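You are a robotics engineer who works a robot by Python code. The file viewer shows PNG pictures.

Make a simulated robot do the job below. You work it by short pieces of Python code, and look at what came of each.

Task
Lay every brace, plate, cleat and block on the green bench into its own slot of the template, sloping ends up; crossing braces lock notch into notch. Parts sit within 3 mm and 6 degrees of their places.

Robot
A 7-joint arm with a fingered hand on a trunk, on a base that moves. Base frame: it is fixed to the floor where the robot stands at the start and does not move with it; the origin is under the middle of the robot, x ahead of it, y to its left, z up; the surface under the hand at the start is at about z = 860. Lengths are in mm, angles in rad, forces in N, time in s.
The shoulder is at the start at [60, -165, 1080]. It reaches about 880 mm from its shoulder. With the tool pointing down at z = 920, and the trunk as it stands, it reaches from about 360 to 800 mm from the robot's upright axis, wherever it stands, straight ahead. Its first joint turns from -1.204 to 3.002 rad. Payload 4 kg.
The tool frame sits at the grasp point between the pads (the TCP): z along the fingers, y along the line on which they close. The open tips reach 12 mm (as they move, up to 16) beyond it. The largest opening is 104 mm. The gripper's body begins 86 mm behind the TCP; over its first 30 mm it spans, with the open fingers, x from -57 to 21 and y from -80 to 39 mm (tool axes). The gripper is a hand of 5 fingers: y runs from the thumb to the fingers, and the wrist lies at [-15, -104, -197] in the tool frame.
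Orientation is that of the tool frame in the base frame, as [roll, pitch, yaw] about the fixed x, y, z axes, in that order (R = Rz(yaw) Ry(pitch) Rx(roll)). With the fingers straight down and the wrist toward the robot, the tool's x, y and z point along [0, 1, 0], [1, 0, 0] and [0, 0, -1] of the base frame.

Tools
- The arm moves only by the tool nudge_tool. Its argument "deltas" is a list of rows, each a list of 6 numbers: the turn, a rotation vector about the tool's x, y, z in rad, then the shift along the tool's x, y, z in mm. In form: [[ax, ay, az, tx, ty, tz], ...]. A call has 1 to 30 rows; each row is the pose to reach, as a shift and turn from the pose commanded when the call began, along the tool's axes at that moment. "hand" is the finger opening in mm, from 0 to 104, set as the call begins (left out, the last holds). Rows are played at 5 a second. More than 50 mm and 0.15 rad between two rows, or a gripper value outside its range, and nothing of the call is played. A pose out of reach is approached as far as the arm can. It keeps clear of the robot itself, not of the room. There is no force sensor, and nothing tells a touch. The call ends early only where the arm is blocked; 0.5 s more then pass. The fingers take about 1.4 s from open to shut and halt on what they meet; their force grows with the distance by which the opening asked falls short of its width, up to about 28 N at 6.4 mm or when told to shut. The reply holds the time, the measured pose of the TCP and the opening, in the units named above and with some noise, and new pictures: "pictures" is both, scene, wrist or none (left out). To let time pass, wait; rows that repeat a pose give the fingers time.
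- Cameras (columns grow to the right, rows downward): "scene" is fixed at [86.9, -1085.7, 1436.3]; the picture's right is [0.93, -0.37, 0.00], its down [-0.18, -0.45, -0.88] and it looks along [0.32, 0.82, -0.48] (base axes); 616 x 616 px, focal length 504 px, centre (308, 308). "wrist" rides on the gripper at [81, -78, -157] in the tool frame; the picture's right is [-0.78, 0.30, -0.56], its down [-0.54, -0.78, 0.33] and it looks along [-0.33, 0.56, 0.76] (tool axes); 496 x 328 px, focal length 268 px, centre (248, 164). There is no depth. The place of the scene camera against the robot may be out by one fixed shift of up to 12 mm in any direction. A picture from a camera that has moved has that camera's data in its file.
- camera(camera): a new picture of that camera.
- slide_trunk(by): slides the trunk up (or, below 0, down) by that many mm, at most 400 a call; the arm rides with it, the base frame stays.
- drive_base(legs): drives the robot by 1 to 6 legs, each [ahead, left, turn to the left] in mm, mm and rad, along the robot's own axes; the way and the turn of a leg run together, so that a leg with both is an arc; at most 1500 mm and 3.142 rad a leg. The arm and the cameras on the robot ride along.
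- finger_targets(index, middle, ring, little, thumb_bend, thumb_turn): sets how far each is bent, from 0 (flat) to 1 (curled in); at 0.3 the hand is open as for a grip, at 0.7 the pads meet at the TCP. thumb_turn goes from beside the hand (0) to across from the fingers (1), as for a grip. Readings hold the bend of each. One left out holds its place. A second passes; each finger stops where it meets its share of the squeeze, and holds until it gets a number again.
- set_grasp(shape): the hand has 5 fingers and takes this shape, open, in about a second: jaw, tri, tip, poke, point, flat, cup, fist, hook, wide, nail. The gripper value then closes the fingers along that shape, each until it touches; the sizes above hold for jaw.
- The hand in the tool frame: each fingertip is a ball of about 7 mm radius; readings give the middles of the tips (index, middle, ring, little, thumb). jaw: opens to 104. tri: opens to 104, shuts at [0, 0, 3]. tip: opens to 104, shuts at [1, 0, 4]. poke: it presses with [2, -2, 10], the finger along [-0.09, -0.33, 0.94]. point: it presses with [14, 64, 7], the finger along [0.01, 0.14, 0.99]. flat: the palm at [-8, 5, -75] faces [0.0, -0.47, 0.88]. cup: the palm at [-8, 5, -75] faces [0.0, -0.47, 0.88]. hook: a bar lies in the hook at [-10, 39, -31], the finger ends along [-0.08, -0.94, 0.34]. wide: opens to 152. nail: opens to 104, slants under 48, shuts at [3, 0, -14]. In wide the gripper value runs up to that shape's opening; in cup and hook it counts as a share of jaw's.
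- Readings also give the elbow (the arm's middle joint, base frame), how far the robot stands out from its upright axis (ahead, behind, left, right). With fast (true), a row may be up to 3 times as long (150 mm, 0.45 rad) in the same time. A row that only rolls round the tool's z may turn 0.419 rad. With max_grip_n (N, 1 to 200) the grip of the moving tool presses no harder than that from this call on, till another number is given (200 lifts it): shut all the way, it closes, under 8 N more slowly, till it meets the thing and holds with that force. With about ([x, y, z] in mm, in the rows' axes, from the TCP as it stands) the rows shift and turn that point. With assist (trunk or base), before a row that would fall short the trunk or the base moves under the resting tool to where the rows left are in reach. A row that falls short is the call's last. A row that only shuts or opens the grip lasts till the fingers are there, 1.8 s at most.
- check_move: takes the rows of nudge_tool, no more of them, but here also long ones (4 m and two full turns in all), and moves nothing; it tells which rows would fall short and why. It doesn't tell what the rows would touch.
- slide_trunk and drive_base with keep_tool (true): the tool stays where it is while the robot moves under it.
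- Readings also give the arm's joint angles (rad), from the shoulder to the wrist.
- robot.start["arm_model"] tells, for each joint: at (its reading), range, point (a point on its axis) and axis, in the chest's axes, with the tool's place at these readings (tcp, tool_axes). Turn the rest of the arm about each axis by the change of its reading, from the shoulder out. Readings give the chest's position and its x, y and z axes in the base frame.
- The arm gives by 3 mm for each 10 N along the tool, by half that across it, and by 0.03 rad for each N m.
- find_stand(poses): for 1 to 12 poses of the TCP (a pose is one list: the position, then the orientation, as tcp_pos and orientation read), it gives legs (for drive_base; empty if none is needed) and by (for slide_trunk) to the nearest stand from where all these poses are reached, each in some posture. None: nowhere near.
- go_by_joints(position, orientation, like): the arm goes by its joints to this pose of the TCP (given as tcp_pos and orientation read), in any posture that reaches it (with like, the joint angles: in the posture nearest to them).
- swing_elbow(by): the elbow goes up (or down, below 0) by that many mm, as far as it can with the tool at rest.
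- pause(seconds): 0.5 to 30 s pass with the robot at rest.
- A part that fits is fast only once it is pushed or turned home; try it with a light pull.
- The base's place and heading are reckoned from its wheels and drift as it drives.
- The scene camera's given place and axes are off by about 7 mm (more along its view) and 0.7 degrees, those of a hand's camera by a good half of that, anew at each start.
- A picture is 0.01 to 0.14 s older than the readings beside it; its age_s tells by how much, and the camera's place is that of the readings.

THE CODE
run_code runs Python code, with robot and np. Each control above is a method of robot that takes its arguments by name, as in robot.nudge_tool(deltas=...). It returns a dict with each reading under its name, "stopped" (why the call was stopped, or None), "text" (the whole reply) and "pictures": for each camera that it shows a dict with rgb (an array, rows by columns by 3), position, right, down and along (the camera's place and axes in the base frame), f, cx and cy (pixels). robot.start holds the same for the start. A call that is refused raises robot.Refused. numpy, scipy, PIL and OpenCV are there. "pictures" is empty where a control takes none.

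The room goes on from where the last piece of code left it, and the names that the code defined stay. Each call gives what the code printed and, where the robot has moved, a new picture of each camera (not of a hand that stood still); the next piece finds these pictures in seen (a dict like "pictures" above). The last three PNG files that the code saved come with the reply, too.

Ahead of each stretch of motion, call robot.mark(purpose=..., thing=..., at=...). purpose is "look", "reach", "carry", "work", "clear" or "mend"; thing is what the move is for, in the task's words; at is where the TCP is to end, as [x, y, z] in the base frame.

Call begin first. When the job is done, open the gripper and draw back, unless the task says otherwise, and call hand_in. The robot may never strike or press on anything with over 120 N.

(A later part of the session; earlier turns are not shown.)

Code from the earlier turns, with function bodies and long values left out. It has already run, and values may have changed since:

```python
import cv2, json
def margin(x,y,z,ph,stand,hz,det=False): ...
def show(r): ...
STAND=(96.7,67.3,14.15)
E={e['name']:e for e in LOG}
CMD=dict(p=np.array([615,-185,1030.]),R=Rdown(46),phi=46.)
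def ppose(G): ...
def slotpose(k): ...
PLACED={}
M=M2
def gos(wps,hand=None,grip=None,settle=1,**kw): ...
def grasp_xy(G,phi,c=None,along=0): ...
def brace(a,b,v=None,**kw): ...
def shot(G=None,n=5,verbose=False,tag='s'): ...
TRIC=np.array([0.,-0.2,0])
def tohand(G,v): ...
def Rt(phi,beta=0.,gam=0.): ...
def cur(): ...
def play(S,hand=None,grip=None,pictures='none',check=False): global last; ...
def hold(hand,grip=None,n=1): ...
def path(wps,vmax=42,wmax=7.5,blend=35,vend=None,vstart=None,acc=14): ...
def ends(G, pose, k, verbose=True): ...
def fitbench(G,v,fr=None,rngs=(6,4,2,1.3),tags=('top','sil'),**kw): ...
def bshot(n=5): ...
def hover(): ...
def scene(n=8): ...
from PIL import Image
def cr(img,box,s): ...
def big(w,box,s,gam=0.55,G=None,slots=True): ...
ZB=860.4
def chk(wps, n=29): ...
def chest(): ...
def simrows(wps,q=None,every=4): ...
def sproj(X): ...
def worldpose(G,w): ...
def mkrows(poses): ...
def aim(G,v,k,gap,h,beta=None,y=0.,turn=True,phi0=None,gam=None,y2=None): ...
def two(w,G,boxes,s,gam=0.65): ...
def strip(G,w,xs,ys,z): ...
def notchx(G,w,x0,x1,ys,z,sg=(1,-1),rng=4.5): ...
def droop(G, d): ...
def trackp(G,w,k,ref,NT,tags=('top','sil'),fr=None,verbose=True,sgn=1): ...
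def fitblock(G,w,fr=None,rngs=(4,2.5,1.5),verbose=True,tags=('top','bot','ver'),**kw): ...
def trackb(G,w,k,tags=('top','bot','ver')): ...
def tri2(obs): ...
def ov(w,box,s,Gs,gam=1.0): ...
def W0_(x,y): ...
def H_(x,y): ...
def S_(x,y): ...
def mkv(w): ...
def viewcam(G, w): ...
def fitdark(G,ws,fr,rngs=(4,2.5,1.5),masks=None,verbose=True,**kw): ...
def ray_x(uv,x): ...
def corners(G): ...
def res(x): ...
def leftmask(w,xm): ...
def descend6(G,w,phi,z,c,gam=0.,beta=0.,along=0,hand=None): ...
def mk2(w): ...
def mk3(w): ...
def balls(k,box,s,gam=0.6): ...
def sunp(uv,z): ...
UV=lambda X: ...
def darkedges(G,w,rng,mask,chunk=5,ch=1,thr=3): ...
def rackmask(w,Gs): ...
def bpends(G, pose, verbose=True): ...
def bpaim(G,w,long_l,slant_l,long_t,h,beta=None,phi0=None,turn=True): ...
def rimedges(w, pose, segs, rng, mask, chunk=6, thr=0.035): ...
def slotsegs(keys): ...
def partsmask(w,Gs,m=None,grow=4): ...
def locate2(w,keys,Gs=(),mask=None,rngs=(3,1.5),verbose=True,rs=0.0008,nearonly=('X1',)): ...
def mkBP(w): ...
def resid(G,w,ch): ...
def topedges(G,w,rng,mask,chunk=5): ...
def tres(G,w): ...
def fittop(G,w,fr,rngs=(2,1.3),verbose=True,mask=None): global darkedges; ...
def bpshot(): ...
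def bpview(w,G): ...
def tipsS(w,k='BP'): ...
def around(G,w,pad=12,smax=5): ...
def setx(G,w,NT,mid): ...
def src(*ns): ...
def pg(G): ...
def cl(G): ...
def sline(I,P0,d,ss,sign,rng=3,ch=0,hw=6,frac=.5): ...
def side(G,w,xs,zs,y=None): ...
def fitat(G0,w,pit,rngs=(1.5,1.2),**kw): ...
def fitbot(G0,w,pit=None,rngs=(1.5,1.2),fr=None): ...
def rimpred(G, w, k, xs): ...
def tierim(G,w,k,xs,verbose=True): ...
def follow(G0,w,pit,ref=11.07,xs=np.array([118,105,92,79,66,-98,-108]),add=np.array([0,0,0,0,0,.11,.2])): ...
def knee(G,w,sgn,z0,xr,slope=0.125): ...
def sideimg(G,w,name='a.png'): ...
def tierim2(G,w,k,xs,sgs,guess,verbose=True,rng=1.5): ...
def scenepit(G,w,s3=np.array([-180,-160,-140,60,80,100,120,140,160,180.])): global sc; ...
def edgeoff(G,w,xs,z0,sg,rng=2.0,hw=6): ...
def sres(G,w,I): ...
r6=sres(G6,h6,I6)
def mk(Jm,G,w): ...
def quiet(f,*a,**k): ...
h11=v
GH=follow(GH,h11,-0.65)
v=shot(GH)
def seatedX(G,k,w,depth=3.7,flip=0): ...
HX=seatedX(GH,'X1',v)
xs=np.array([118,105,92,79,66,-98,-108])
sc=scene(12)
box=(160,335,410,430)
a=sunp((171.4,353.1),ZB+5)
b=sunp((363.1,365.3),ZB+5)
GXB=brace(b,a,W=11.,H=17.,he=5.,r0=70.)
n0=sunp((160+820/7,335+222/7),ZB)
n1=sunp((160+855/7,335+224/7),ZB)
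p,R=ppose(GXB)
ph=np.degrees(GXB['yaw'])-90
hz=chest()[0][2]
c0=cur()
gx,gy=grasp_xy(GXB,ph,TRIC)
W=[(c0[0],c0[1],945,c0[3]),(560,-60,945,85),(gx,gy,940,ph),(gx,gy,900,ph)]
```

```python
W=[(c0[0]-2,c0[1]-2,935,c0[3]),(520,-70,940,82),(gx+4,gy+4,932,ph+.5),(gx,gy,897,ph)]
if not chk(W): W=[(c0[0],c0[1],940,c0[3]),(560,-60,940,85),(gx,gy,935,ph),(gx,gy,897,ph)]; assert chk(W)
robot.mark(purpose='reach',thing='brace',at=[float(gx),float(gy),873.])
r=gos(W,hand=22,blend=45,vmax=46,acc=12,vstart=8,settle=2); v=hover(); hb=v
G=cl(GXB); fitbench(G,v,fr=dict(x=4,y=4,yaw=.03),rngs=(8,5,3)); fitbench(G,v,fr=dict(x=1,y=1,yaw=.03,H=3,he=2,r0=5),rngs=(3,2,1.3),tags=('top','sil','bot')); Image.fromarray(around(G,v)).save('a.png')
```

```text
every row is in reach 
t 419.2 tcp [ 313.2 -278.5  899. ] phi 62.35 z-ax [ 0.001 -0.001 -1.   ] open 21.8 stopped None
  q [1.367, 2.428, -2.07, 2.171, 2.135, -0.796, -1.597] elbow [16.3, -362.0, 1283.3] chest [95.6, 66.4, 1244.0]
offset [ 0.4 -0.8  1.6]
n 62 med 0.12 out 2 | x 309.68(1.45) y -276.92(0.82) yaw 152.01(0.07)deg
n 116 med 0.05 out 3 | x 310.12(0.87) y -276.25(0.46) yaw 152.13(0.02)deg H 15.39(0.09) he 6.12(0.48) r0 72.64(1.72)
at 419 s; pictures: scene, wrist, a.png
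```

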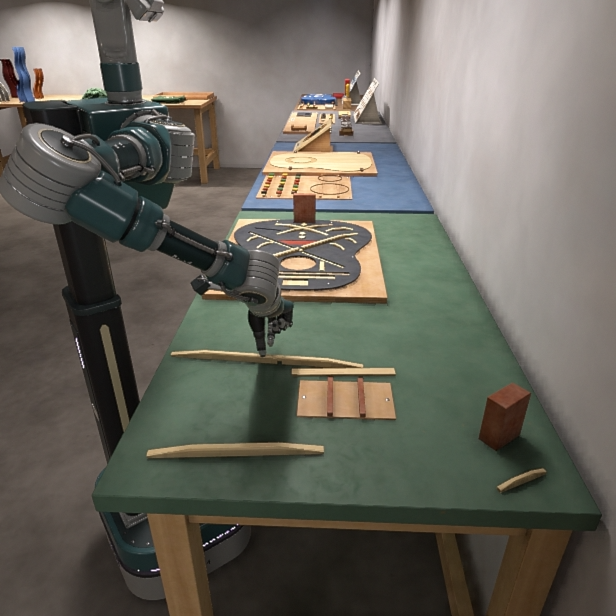

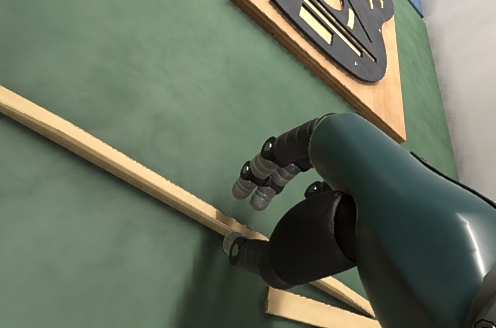

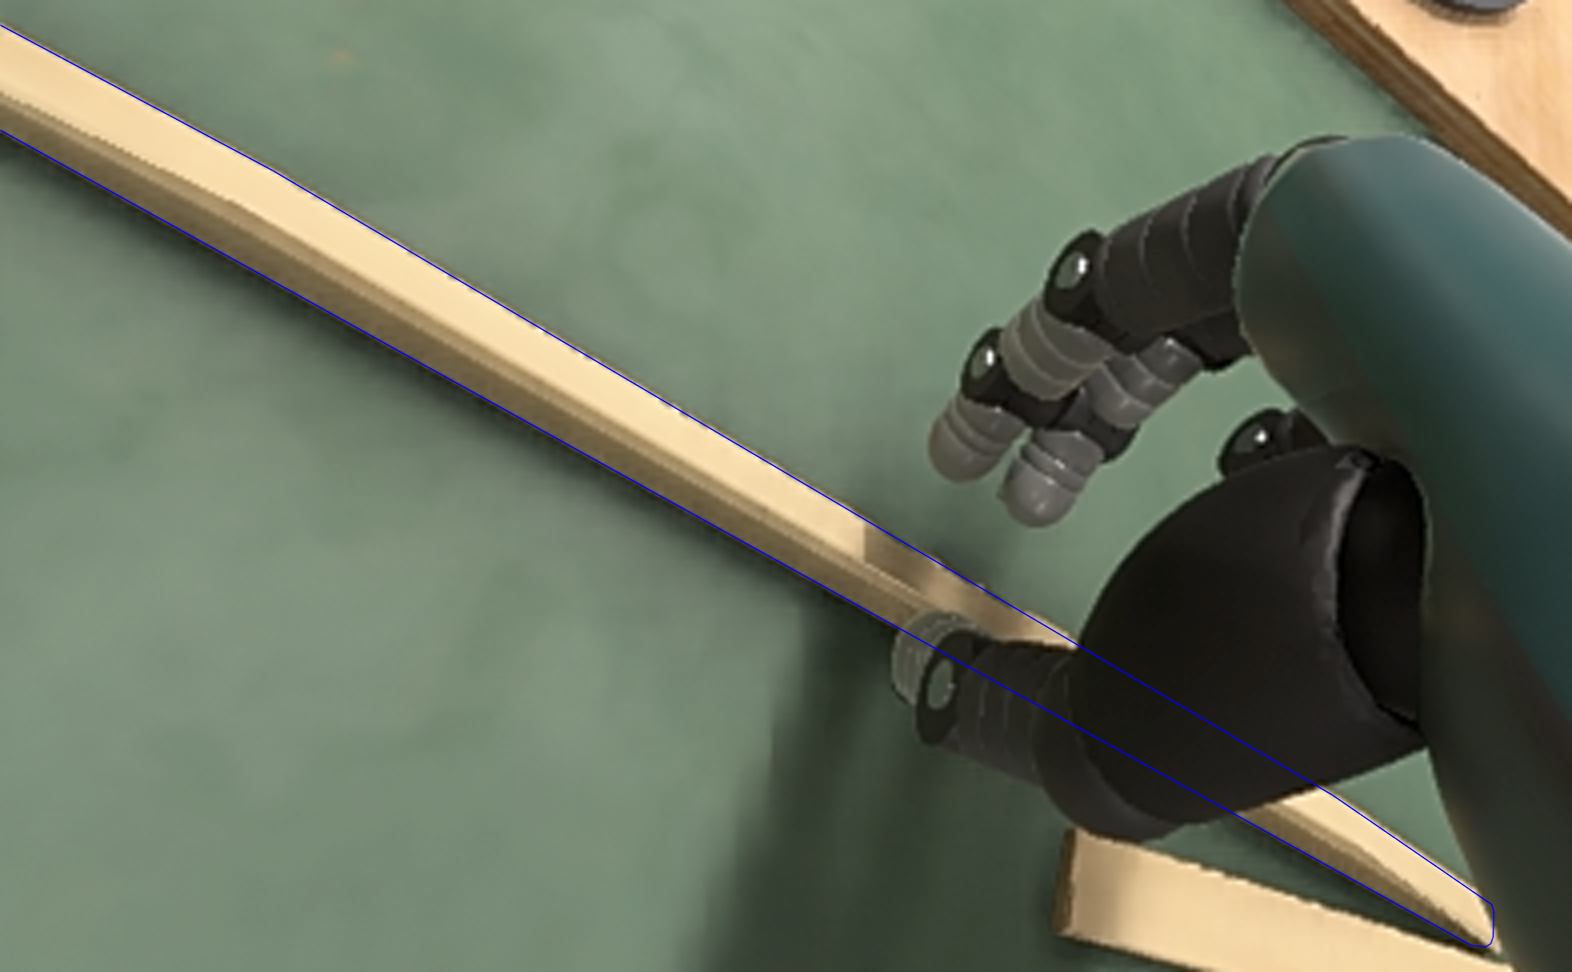

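```python
GXB=cl(G); KS='X2'
def sidestrip(G,w,name='a.png',z1=36,z0=-6,marks=(125,-125,-195)):
    zs=np.arange(z1,z0,-1/7.); xl=np.arange(180,10,-1/6.); xt=np.arange(-85,-215,-1/6.); xx=np.r_[xl,xt]
    A=np.clip(side(G,w,xx,zs),0,255); A=(255*(A/255)**0.7).astype(np.uint8); B=A.copy()
    for z in range(-5,z1,5): B[int((z1-z)*7),::6]=(0,0,255) if z else (255,0,0)
    for m in marks: B[::4,np.abs(xx-m).argmin()]=(255,0,0)
    Image.fromarray(np.vstack([A,B])).save(name)
sidestrip(GXB,hb)
xs=np.array([115,100,85,70,55,-112,-120]); print(np.round(edgeoff(GXB,hb,xs,0,-1,2),2),np.round(edgeoff(GXB,hb,xs,13,1,2),2),np.round(edgeoff(GXB,hb,xs,18,1,2.5),2))
sc=scene(8); box=(160,335,410,380); im=cr(np.clip(sc['rgb'],0,255).astype(np.uint8),box,7).copy(); p,R=ppose(GXB)
for sx,hh in ((195,0),(195,5),(-195,0),(-195,5),(125,17),(-125,17),(-25.4,0),(-34.6,0)):
    u=sproj(p+R@[sx,5.5,hh]); cv2.circle(im,(int((u[0]-box[0])*7),int((u[1]-box[1])*7)),2,(255,0,0),-1)
Image.fromarray(im).save('b.png')
```

```text
[1.93 1.94 0.   0.   0.   0.   0.  ] [13.18 13.12 13.08 13.11 13.12 13.25 12.72] [20.1  19.81 19.69 19.74 19.73 19.81 19.9 ]
at 419 s; pictures: a.png, b.png
```

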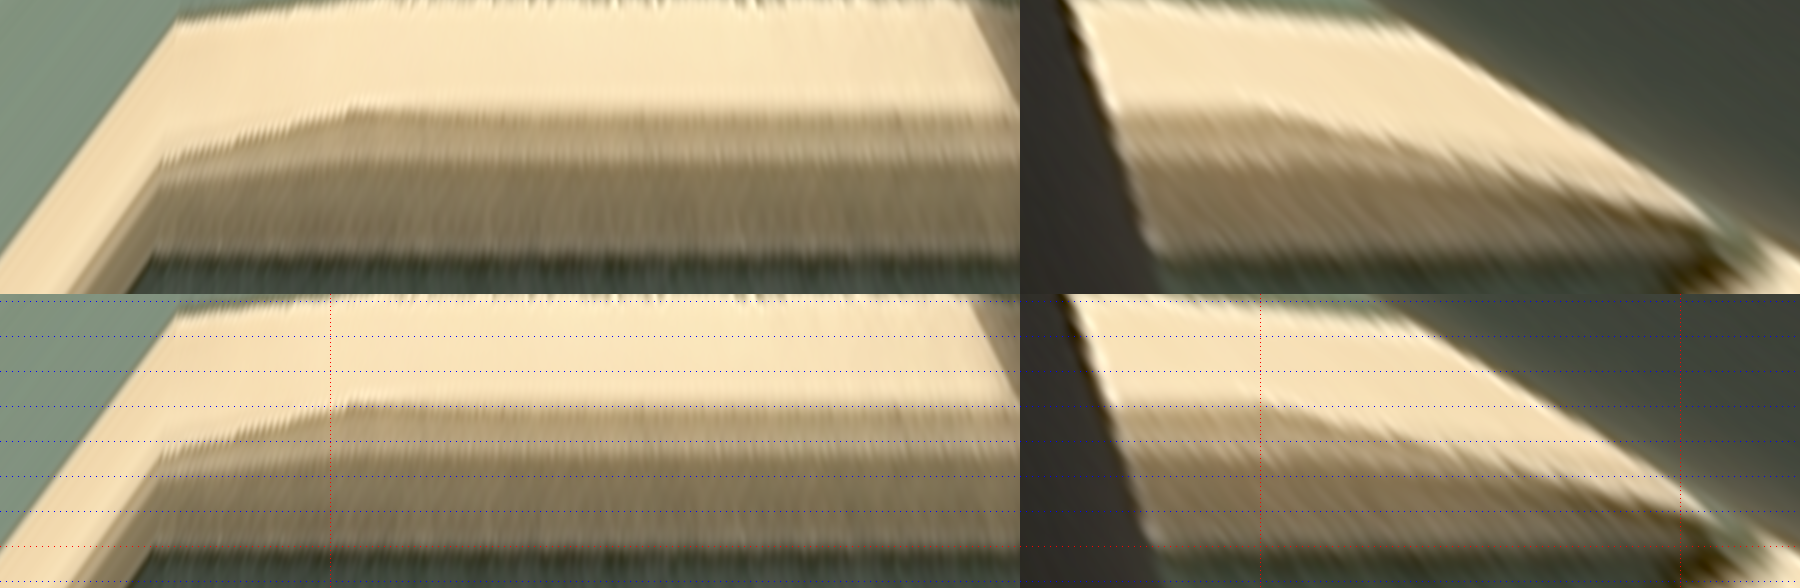

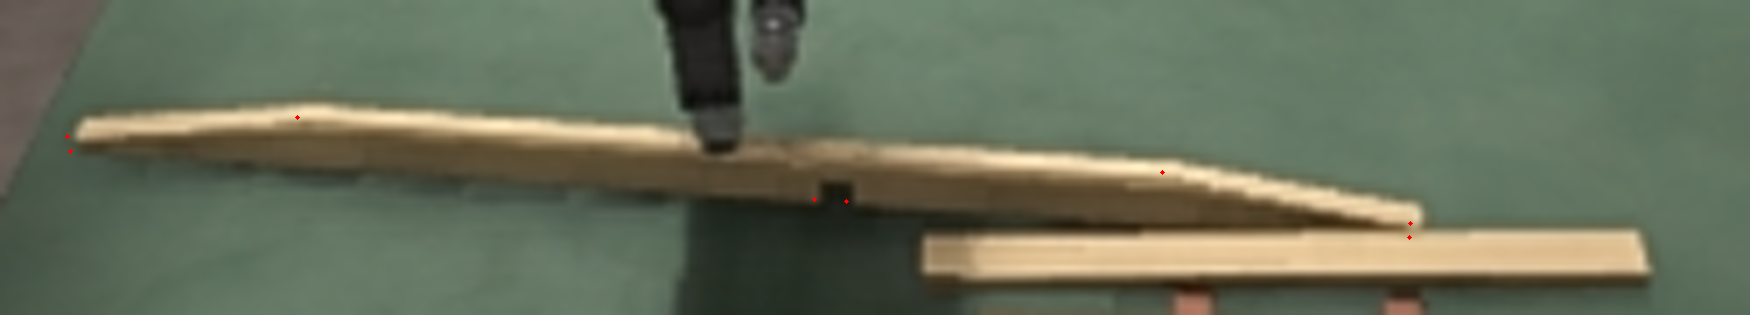

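```python
p,R=ppose(GXB); GXB['x']+=R[0,0]*-2.3; GXB['y']+=R[1,0]*-2.3; GXB['r0']=71.; ph=np.degrees(GXB['yaw'])-90+1.0
zb=E[hb]['pose'][0][2]-CMD['p'][2]; print(zb)
r=descend6(GXB,hb,ph,874.6-0.8,TRIC,gam=-1.5); g1=bshot(); print(np.round(E[g1]['pose'][0],2),r['tcp_pos'])
G=cl(GXB); fitbench(G,g1,fr=dict(x=.5,y=.5,yaw=.01),rngs=(3,2,1.3),tags=('top','sil','bot')); H=tohand(G,g1); print(pg(H),np.degrees([H['yaw'],H['pit'],H['rol']])); sidestrip(G,g1); Gb1=G
```

```text
1.6384576809361988
t 420.1 tcp [ 311. -276.  874.] phi 63.03 z-ax [ 0.01   0.025 -1.   ] open 21.8 stopped None
  q [1.431, 2.4, -2.169, 2.117, 2.142, -0.782, -1.665] elbow [22.4, -364.6, 1266.1] chest [95.5, 66.4, 1244.0]
[ 310.84 -275.59  874.03] [311.0, -276.0, 874.0]
n 123 med 0.08 out 0 | x 311.79(0.35) y -277.24(0.19) yaw 152.13(0.02)deg
{'x': -1.61, 'y': -1.42, 'z': 13.59, 'yaw': -0.02, 'L': 390.0, 'W': 11.0, 'H': 15.39, 'he': 6.12, 'r0': 71.0, 'hand': 1.0, 'pit': 0.0, 'rol': 0.03} [-0.99318976  0.07528727  1.54752613]
at 420 s; pictures: scene, wrist, a.png
```

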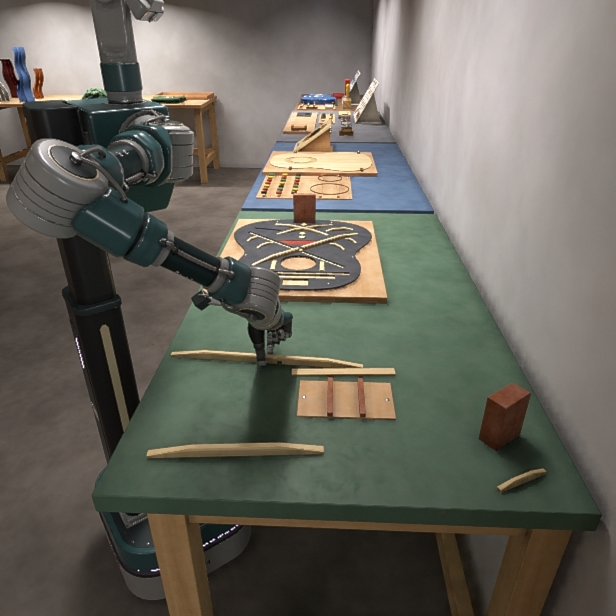

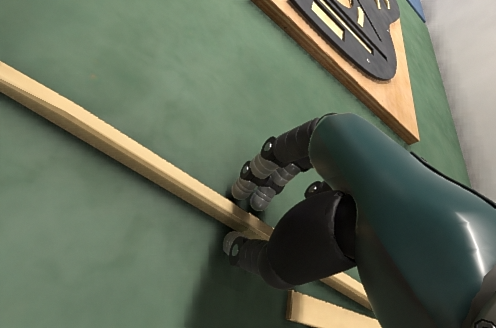

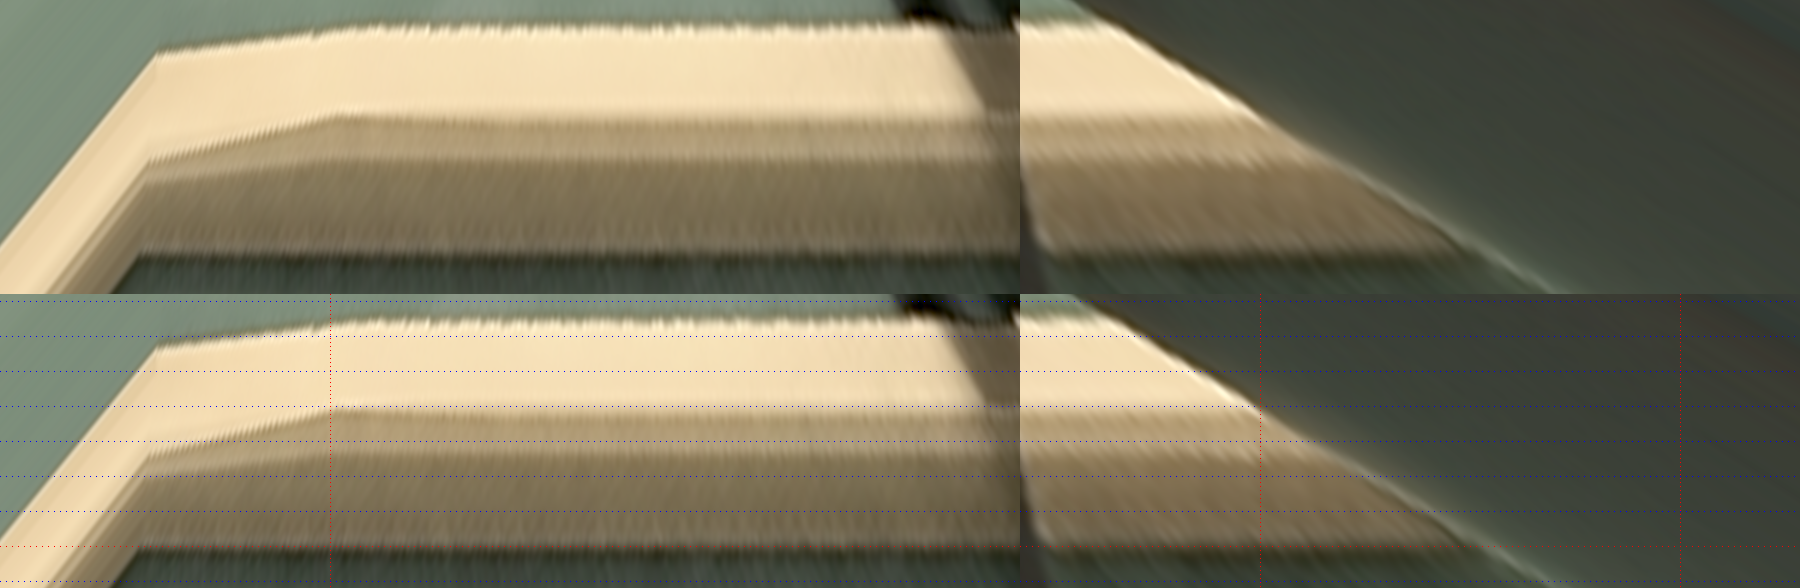

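```python
T=cur(); T[:3]+=CMD['R']@[-1.2,-0.5,0]
r=play([T]*6,hand=0,grip=7); print(r['time'],r['opening'],[r['fingertips'][i] for i in(0,1,4)])
g2=bshot(); print(np.round(E[g2]['pose'][0],2),E[g2]['r']['opening'])
G=cl(Gb1); fitbench(G,g2,fr=dict(x=.5,y=.5,yaw=.02,rol=.08),rngs=(3,2,1.3),tags=('top','sil','bot')); H=tohand(G,g2); print(pg(H),np.degrees([H['yaw'],H['pit'],H['rol']])); sidestrip(G,g2); Gb2=G
xs=np.array([115,100,85,70,55,-98,-108])
for G,w in((Gb1,g1),(Gb2,g2)): print(np.round(edgeoff(G,w,xs,0,1,2),2),np.round(edgeoff(G,w,xs,13,1,2),2),np.round(edgeoff(G,w,xs,18.5,1,2.5),2),np.round(edgeoff(G,w,xs[:5],31,-1,4),2))
```

```text
421.8 5.9 [[8.9, 10.7, 4.5], [-8.8, 9.4, 4.2], [-0.2, -12.5, 3.1]]
[ 311.08 -277.23  874.73] 5.9
n 111 med 0.04 out 0 | x 311.06(0.34) y -277.29(0.21) yaw 150.71(0.02)deg rol 0.05(0.21)deg
{'x': -0.03, 'y': -0.43, 'z': 14.32, 'yaw': -0.04, 'L': 390.0, 'W': 11.0, 'H': 15.39, 'he': 6.12, 'r0': 71.0, 'rol': 0.03, 'hand': 1.0, 'pit': 0.0} [-2.32291393  0.12039682  1.53950653]
[-0.09 -0.1  -0.02  0.03  0.04  0.25  0.27] [13.28 13.27 13.26 13.26 13.27 13.31 13.3 ] [19.56 19.19 19.17 19.21 19.16 19.43 19.45] [32.1  32.09 32.15 32.11 32.13]
[-0.21 -0.19 -0.18 -0.14 -0.13 -0.15 -0.21] [13.4  13.38 13.36 13.35 13.37 13.35 13.3 ] [19.63 19.25 19.2  19.22 19.2  19.28 19.31] [31.68 31.65 31.72 31.77 31.71]
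at 422 s; pictures: scene, wrist, a.png
```

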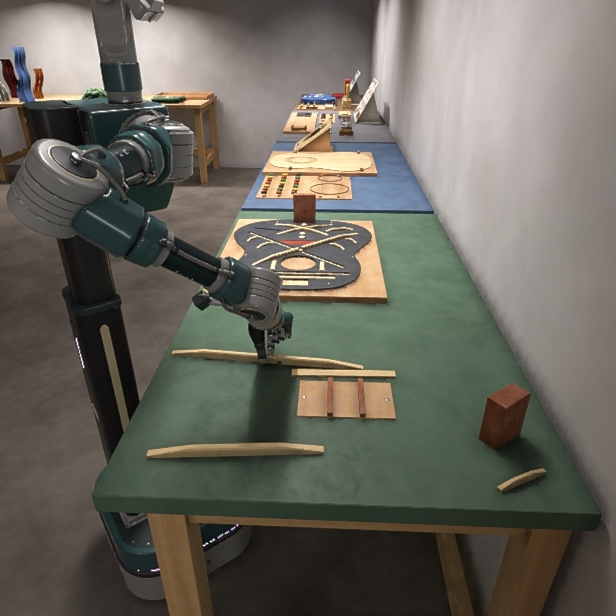

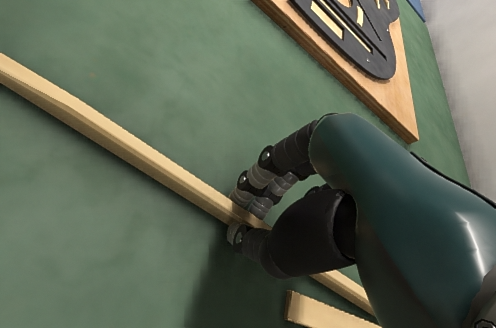

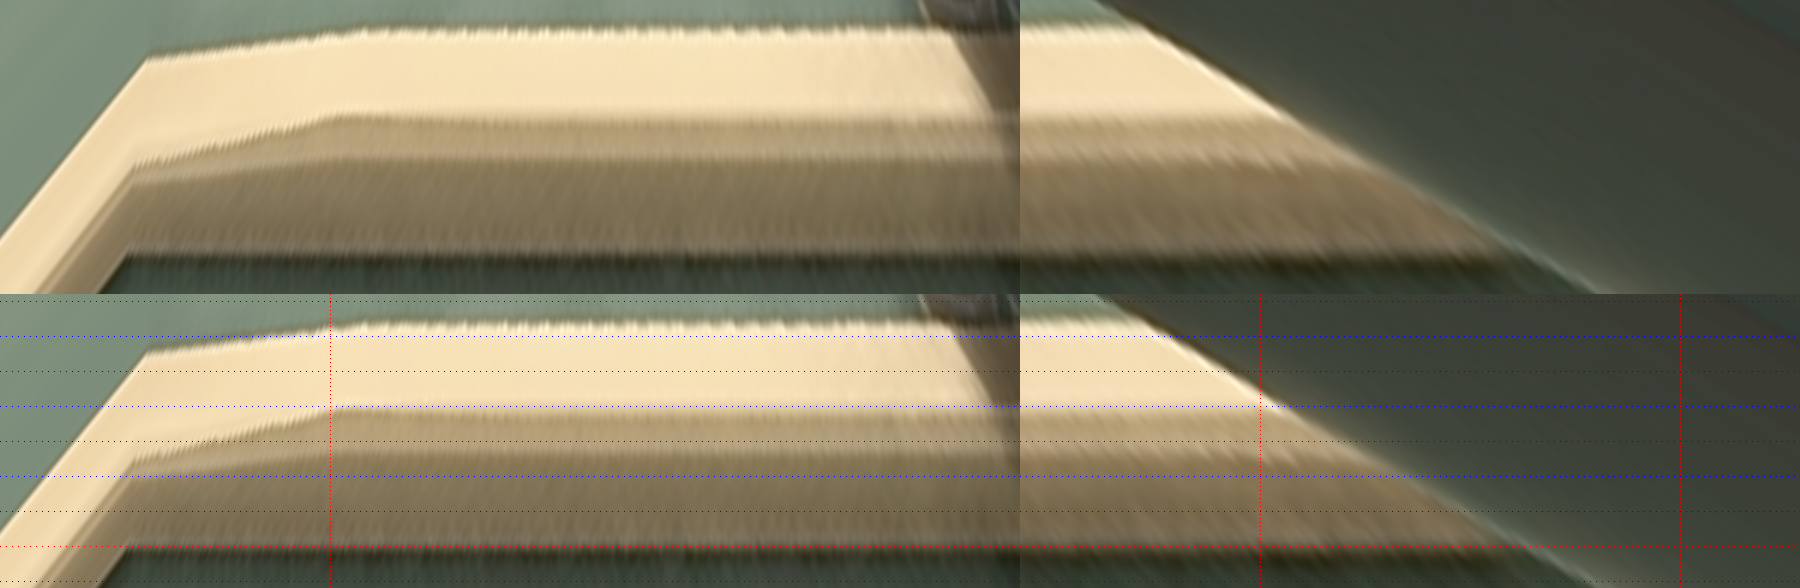

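```python
GH=cl(H); GH['z']=13.7; GH['y']-=0.27; HB0=cl(GH)
T=aim(GH,None,'X2',gap=2.0,h=13,beta=3.3,phi0=27,gam=-1.0); print(T); ends(GH,(T[:3],Rt(*T[3:])),'X2')
c0=cur(); W=[np.r_[c0[:2]+[3,4],925,c0[3],0,-1.5],(545,-75,945,45,1,-1.3),np.r_[T[:2]+[1,-10],948,T[3]+.5,3,-1],T]
S=path(W,blend=70,vmax=34,wmax=5.7,acc=3.5,vstart=3,vend=4); print(len(S)); p,R=ppose(GH)
for s in S[::2]:
    Rr=Rt(*s[3:]); e=[s[:3]+Rr@(p+R[:,0]*k) for k in(195,-195)]; print(np.round(s,1),np.round(e[0]),np.round(e[1]))
ok=chk(W); q=simrows(W)
```

```text
[548.71816208 210.61567726 924.11359684  27.30029518   3.3         -1.        ]
X2 lead gap 2.00 y 0.00 h 13.00 | tail gap -0.80 y 0.00 h 35.97 | turn -0.00 roll 0.4
27
[ 312.9 -276.9  878.5   63.1    0.    -1.5] [ 143. -182.  865.] [ 483. -372.  865.]
[ 314.1 -275.4  898.3   63.1    0.    -1.5] [ 144. -181.  884.] [ 484. -371.  885.]
[ 330.7 -260.4  920.9   61.9    0.1   -1.5] [ 162. -162.  907.] [ 499. -359.  908.]
[ 366.  -229.7  929.3   59.1    0.2   -1.5] [ 203. -123.  915.] [ 529. -337.  917.]
[ 412.5 -189.6  933.4   55.5    0.4   -1.4] [256. -73. 918.] [ 568. -307.  921.]
[ 463.7 -145.3  937.9   51.4    0.6   -1.4] [316. -18. 922.] [ 611. -273.  927.]
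[512.9 -99.2 942.2  47.3   0.9  -1.3] [375.  38. 925.] [ 651. -238.  932.]
[542.2 -38.9 945.1  42.8   1.3  -1.3] [416. 109. 927.] [ 669. -188.  936.]
[546.8  28.6 946.1  38.5   1.8  -1.2] [432. 185. 926.] [ 662. -129.  939.]
[547.9  94.  946.8  34.5   2.2  -1.1] [444. 258. 925.] [651. -72. 941.]
[548.8 146.6 947.2  31.2   2.6  -1.1] [455. 316. 924.] [643. -25. 943.]
[549.3 185.2 944.7  28.8   2.9  -1. ] [463. 359. 921.] [636.  10. 941.]
[549.1 206.4 934.2  27.5   3.2  -1. ] [466. 382. 909.] [632.  29. 932.]
[548.7 210.6 924.1  27.3   3.3  -1. ] [466. 386. 899.] [631.  33. 922.]
every row is in reach 
[ 314. -275.  898.   63.] [ 1.4   2.42 -2.09  2.15  2.16 -0.83 -1.64] [  16. -364. 1276.] 
[ 377. -220.  930.   58.] [ 1.28  2.27 -1.92  2.3   2.07 -0.62 -1.24] [  68. -388. 1296.] 
[ 451. -156.  937.   52.] [ 1.06  1.98 -1.66  2.35  1.63 -0.4  -0.5 ] [ 173. -411. 1299.] 
[524. -91. 943.  47.] [ 1.12  1.67 -1.55  2.31  1.14 -0.57  0.22] [ 264. -408. 1251.] 
[546.   1. 946.  40.] [ 1.15  1.34 -1.51  2.34  0.78 -0.87  0.77] [ 359. -370. 1206.] 
[548.  99. 947.  34.] [ 1.16  0.96 -1.49  2.3   0.62 -1.22  1.09] [ 446. -287. 1161.] 
[549. 197. 943.  28.] [ 1.17  0.59 -1.5   2.12  0.56 -1.46  1.27] [ 498. -176. 1132.] 
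[549. 211. 924.  27.] [ 1.14  0.54 -1.52  2.07  0.52 -1.46  1.3 ] [ 498. -160. 1120.]
at 422 s; pictures: scene, wrist
```

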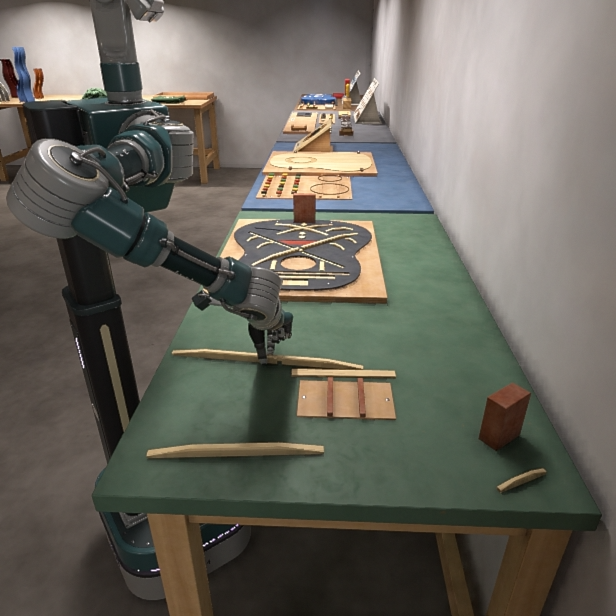

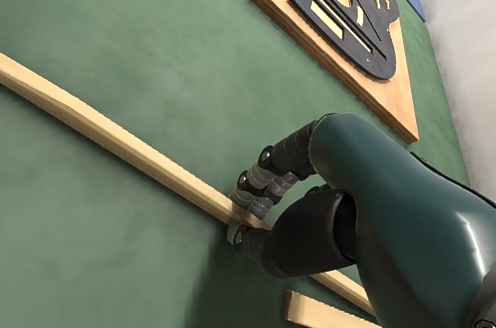

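```python
W=[np.r_[c0[:2]+[3,3],922,c0[3],0,-1.5],(600,-70,942,45,1,-1.3),np.r_[T[:2]+[3,-10],946,T[3]+.5,3,-1],T]
S=path(W,blend=110,vmax=34,wmax=5.7,acc=3.5,vstart=3,vend=4); print(len(S)); assert len(S)<=29
print(robot.check_move(deltas=mkrows([(s[:3],Rt(*s[3:])) for s in S]))['text'][:60]); print(np.round(S[:8,:3]))
robot.mark(purpose='carry',thing='brace',at=list(map(float,T[:3])))
S=np.vstack([S,S[-1:],S[-1:]])[:30]; r=play(S); show(r)
v=shot(GH,verbose=True); k1=v; ends(GH,E[v]['pose'],'X2'); sidestrip(GH,v)
a,b=big(v,(0,0,400,328),4,G=GH,gam=0.8); Image.fromarray(b).save('b.png')
```

```text
28
every row is in reach
fingertips at the last pose, as now be
[[ 313. -277.  878.]
 [ 313. -277.  887.]
 [ 314. -276.  898.]
 [ 321. -271.  909.]
 [ 335. -261.  917.]
 [ 352. -248.  921.]
 [ 372. -234.  925.]
 [ 395. -217.  927.]]
t 428.6 tcp [547.7 209.3 921.9] phi 27.53 z-ax [ 0.045 -0.043 -0.998] open 6.0 stopped None
  q [1.124, 0.539, -1.504, 2.086, 0.499, -1.478, 1.29] elbow [495.8, -158.7, 1111.1] chest [99.7, 70.8, 1243.1]
s166 n 48 6 med 0.03 out 0 vs readings [-0.1  0.9  0.2] [ 0.1  0.7 -0.5] sd [0.12 0.43 0.44] | vs cmd [-0.78  0.2  -2.02]
X2 lead gap 1.49 y -1.02 h 10.92 | tail gap -0.28 y -0.13 h 34.01 | turn 0.13 roll 0.2
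at 429 s; pictures: scene, wrist, a.png, b.png
```

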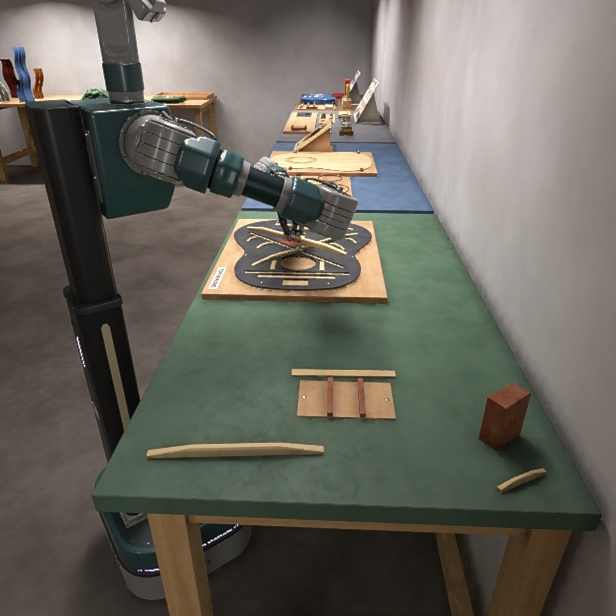

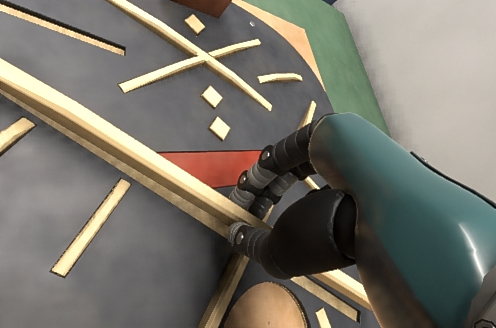

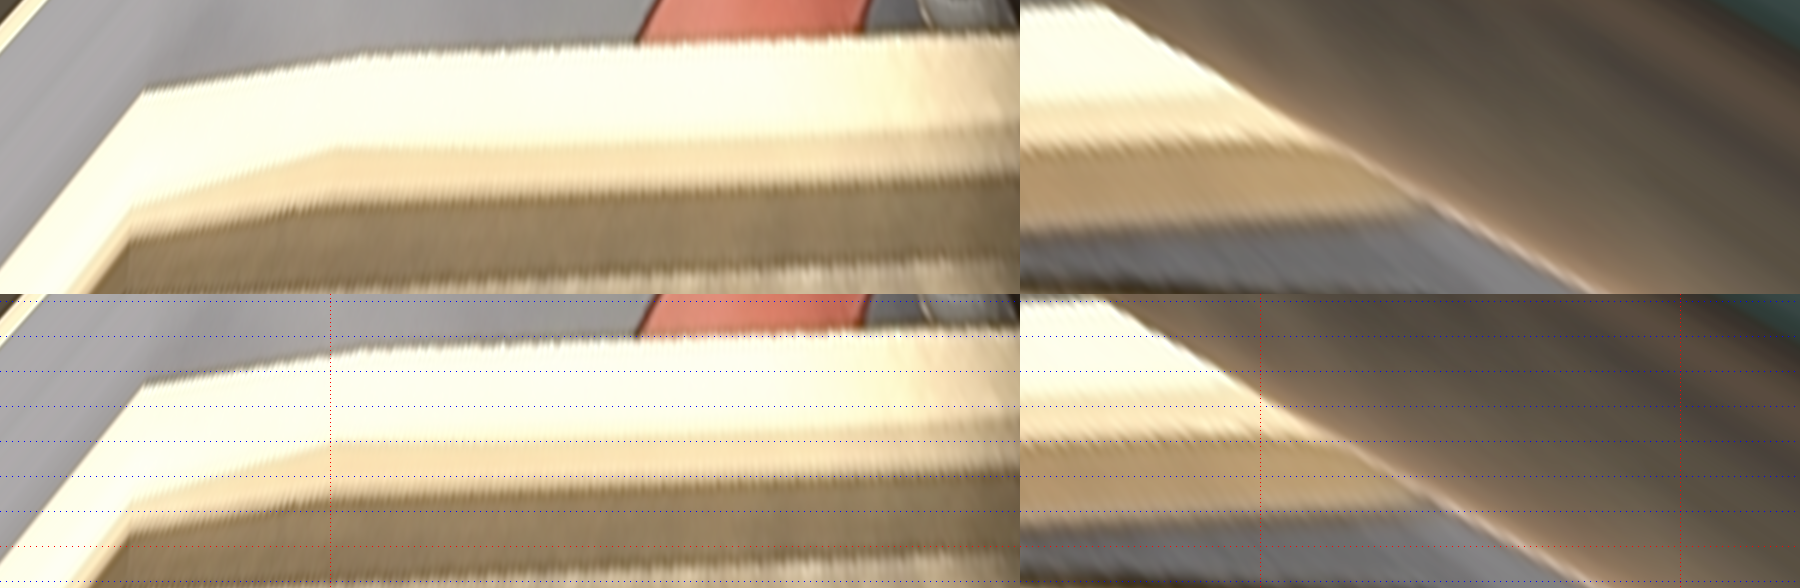

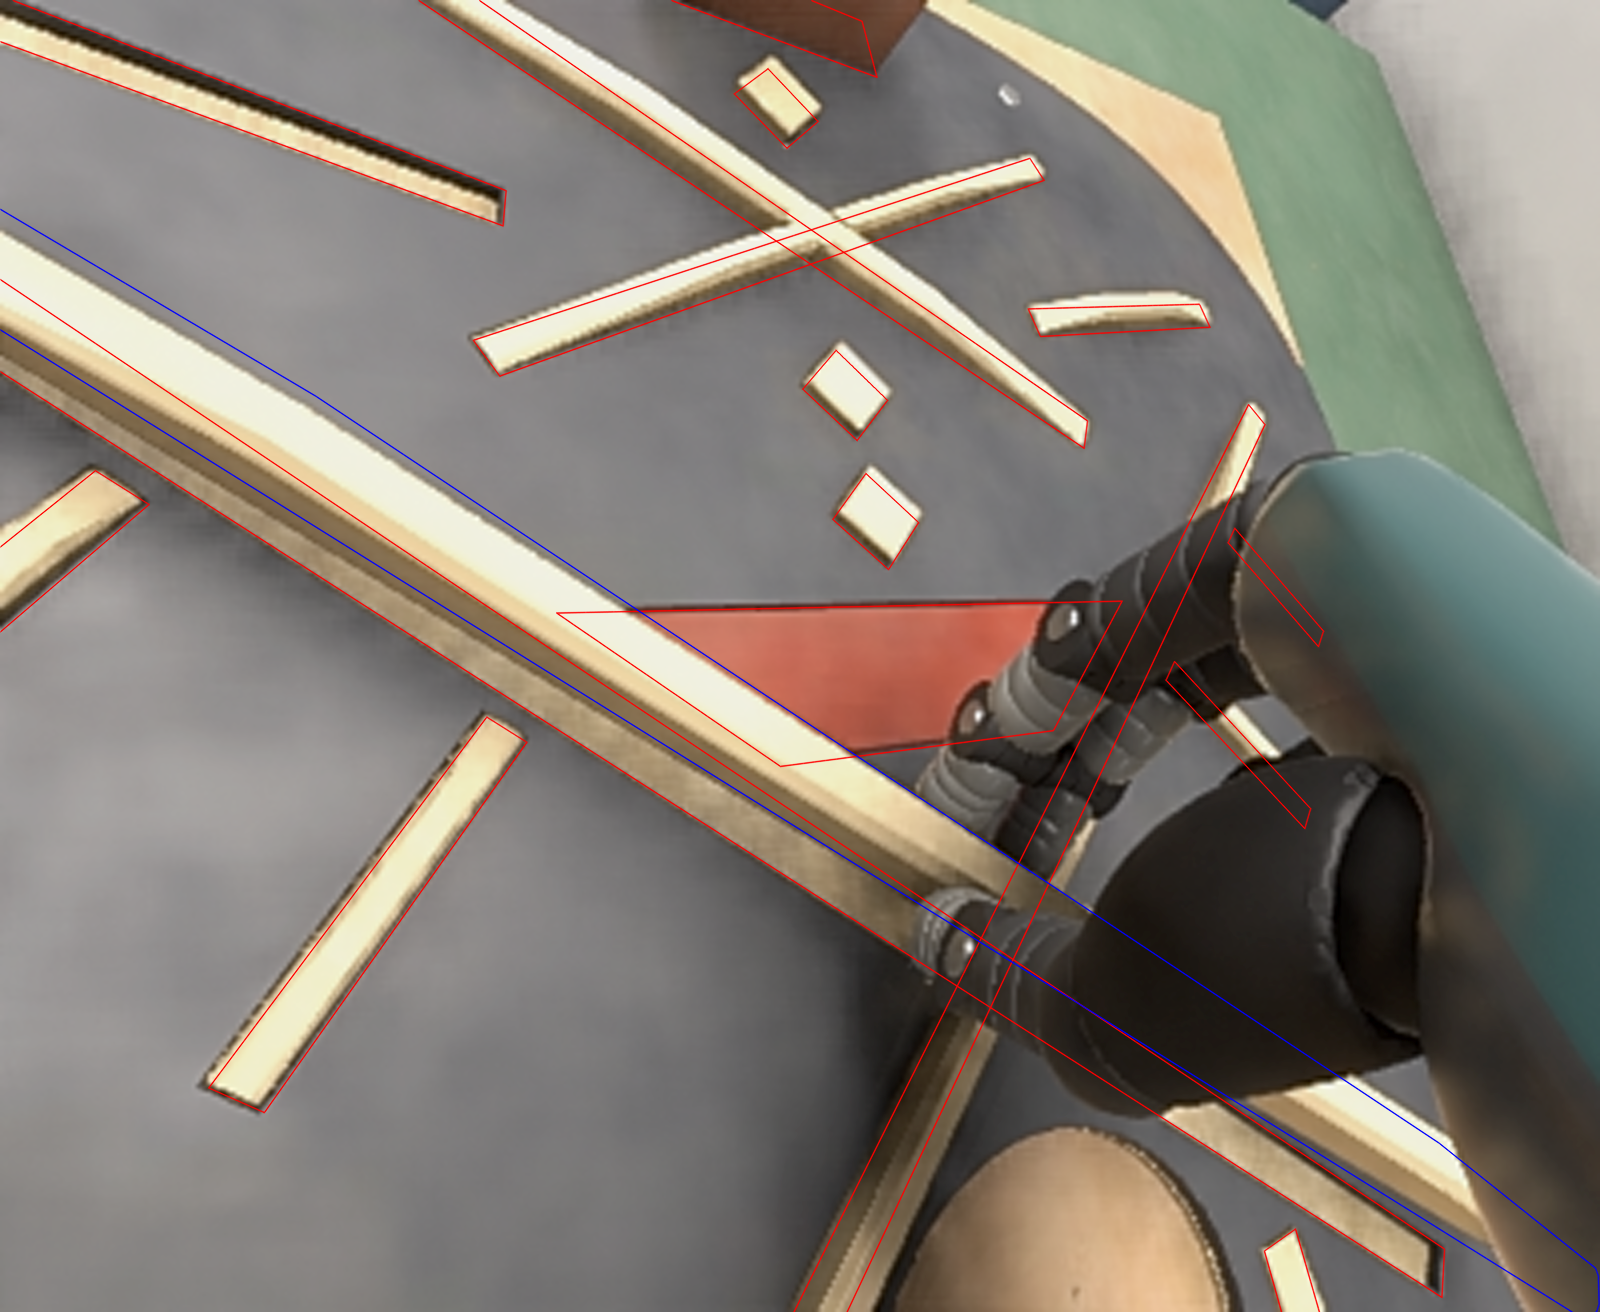

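```python
sc=scene(12); xsB=np.array([115,100,85,70,55,40,-92,-102,-112])
def followB(G0,w,pit,rol=None,ref=13.35,first=None,verbose=True):
    G=cl(G0); G['yaw']+=-0.45*(np.radians(pit)-G['pit']); G['pit']=np.radians(pit)
    if rol is not None:
        G['y']-=13.35*(np.radians(rol)-G['rol'])*1.2; G['rol']=np.radians(rol)
    if first is not None: G['yaw']+=np.radians(first[0]); G['y']+=first[1]
    for it in range(4):
        d=edgeoff(G,w,xsB,ref,1,2.5,4)-ref; q=np.polyfit(xsB,d,1,w=np.where(xsB>0,1,.6)); G['y']+=q[1]*0.47; G['yaw']+=-q[0]*0.47
    if verbose: print('   y %.2f yaw %.2f pit %.2f rol %.1f res'%(G['y'],np.degrees(G['yaw']),pit,np.degrees(G['rol'])),np.round(edgeoff(G,w,xsB,ref,1,2.5,4)-ref,2))
    return G
G=followB(GH,k1,0.1,first=(1.1,-0.9))
print('bot',np.round(edgeoff(G,k1,xsB[:5],1.5,-1,2),2),np.round(edgeoff(G,k1,xsB[6:],1.5,2,2),2),'chamfer',np.round(edgeoff(G,k1,xsB,20,1,2.5),2),'far',np.round(edgeoff(G,k1,xsB[:4],33,-1,4),2))
s3=np.array([-185,-170,-150,-120,-90,-60,70,90,110,130,150,170,185.]); GB0=G
for pit in (0.1,1.2,2.3):
    G=followB(GB0,k1,pit); ends(G,E[k1]['pose'],'X2'); print(np.round(sres(G,k1,sc['rgb']),1))
box=(235,215,365,270); s=14; im=cr(np.clip(sc['rgb'],0,255).astype(np.uint8),box,s).copy()
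for pit,col in ((0.1,(255,0,0)),(2.3,(0,0,255))):
    G=followB(GB0,k1,pit,verbose=False); p,R=worldpose(G,k1)
    for sx in (195,160,125,90,-60,-90,-125,-160,-195):
        u=sproj(p+R@[sx,0,min(G['H'],G['he']+(G['H']-G['he'])*(195-abs(sx))/G['r0'])]); cv2.circle(im,(int((u[0]-box[0])*s),int((u[1]-box[1])*s)),2,col,-1)
Image.fromarray(im).save('b.png'); sidestrip(followB(GB0,k1,1.2,verbose=False),k1)
```

```text
y -1.42 yaw -1.26 pit 0.10 rol 1.5 res [ 0.01  0.02 -0.   -0.02  0.01 -0.02  0.06 -0.02 -0.01]
bot [1.24 1.28 1.26 1.25 1.2 ] [1.06 0.96 0.96] chamfer [20.71 20.18 20.   19.98 19.97 20.03 19.83 19.8  19.82] far [33.21 33.21 33.27 33.23]
   y -1.42 yaw -1.26 pit 0.10 rol 1.5 res [ 0.01  0.02 -0.   -0.02  0.01 -0.02  0.06 -0.02 -0.01]
X2 lead gap 1.57 y -5.33 h 10.89 | tail gap -0.27 y 2.76 h 34.01 | turn 1.19 roll 0.2
[-0.3 -0.1  0.2 -0.3  0.1  0.4  0.8  1.2  1.3  1.4  0.6  0.1 -0.2]
   y -1.42 yaw -1.77 pit 1.20 rol 1.5 res [ 0.01  0.01 -0.   -0.02  0.01 -0.   -0.04 -0.02  0.06]
X2 lead gap 1.79 y -3.54 h 7.19 | tail gap -0.04 y 0.96 h 37.70 | turn 0.66 roll 0.2
[-2.7 -2.4 -1.6 -1.8 -1.2 -0.5  1.9  2.5  3.   3.5  3.1  2.9  2.8]
   y -1.43 yaw -2.27 pit 2.30 rol 1.5 res [-0.    0.   -0.   -0.02  0.02  0.01  0.02  0.01 -0.03]
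X2 lead gap 2.10 y -1.74 h 3.50 | tail gap 0.27 y -0.87 h 41.39 | turn 0.13 roll 0.2
[-4.9 -4.6 -3.5 -3.6 -2.4 -1.3  3.   4.   4.7  5.7  5.6  5.6  5.8]
at 429 s; pictures: b.png, a.png
```

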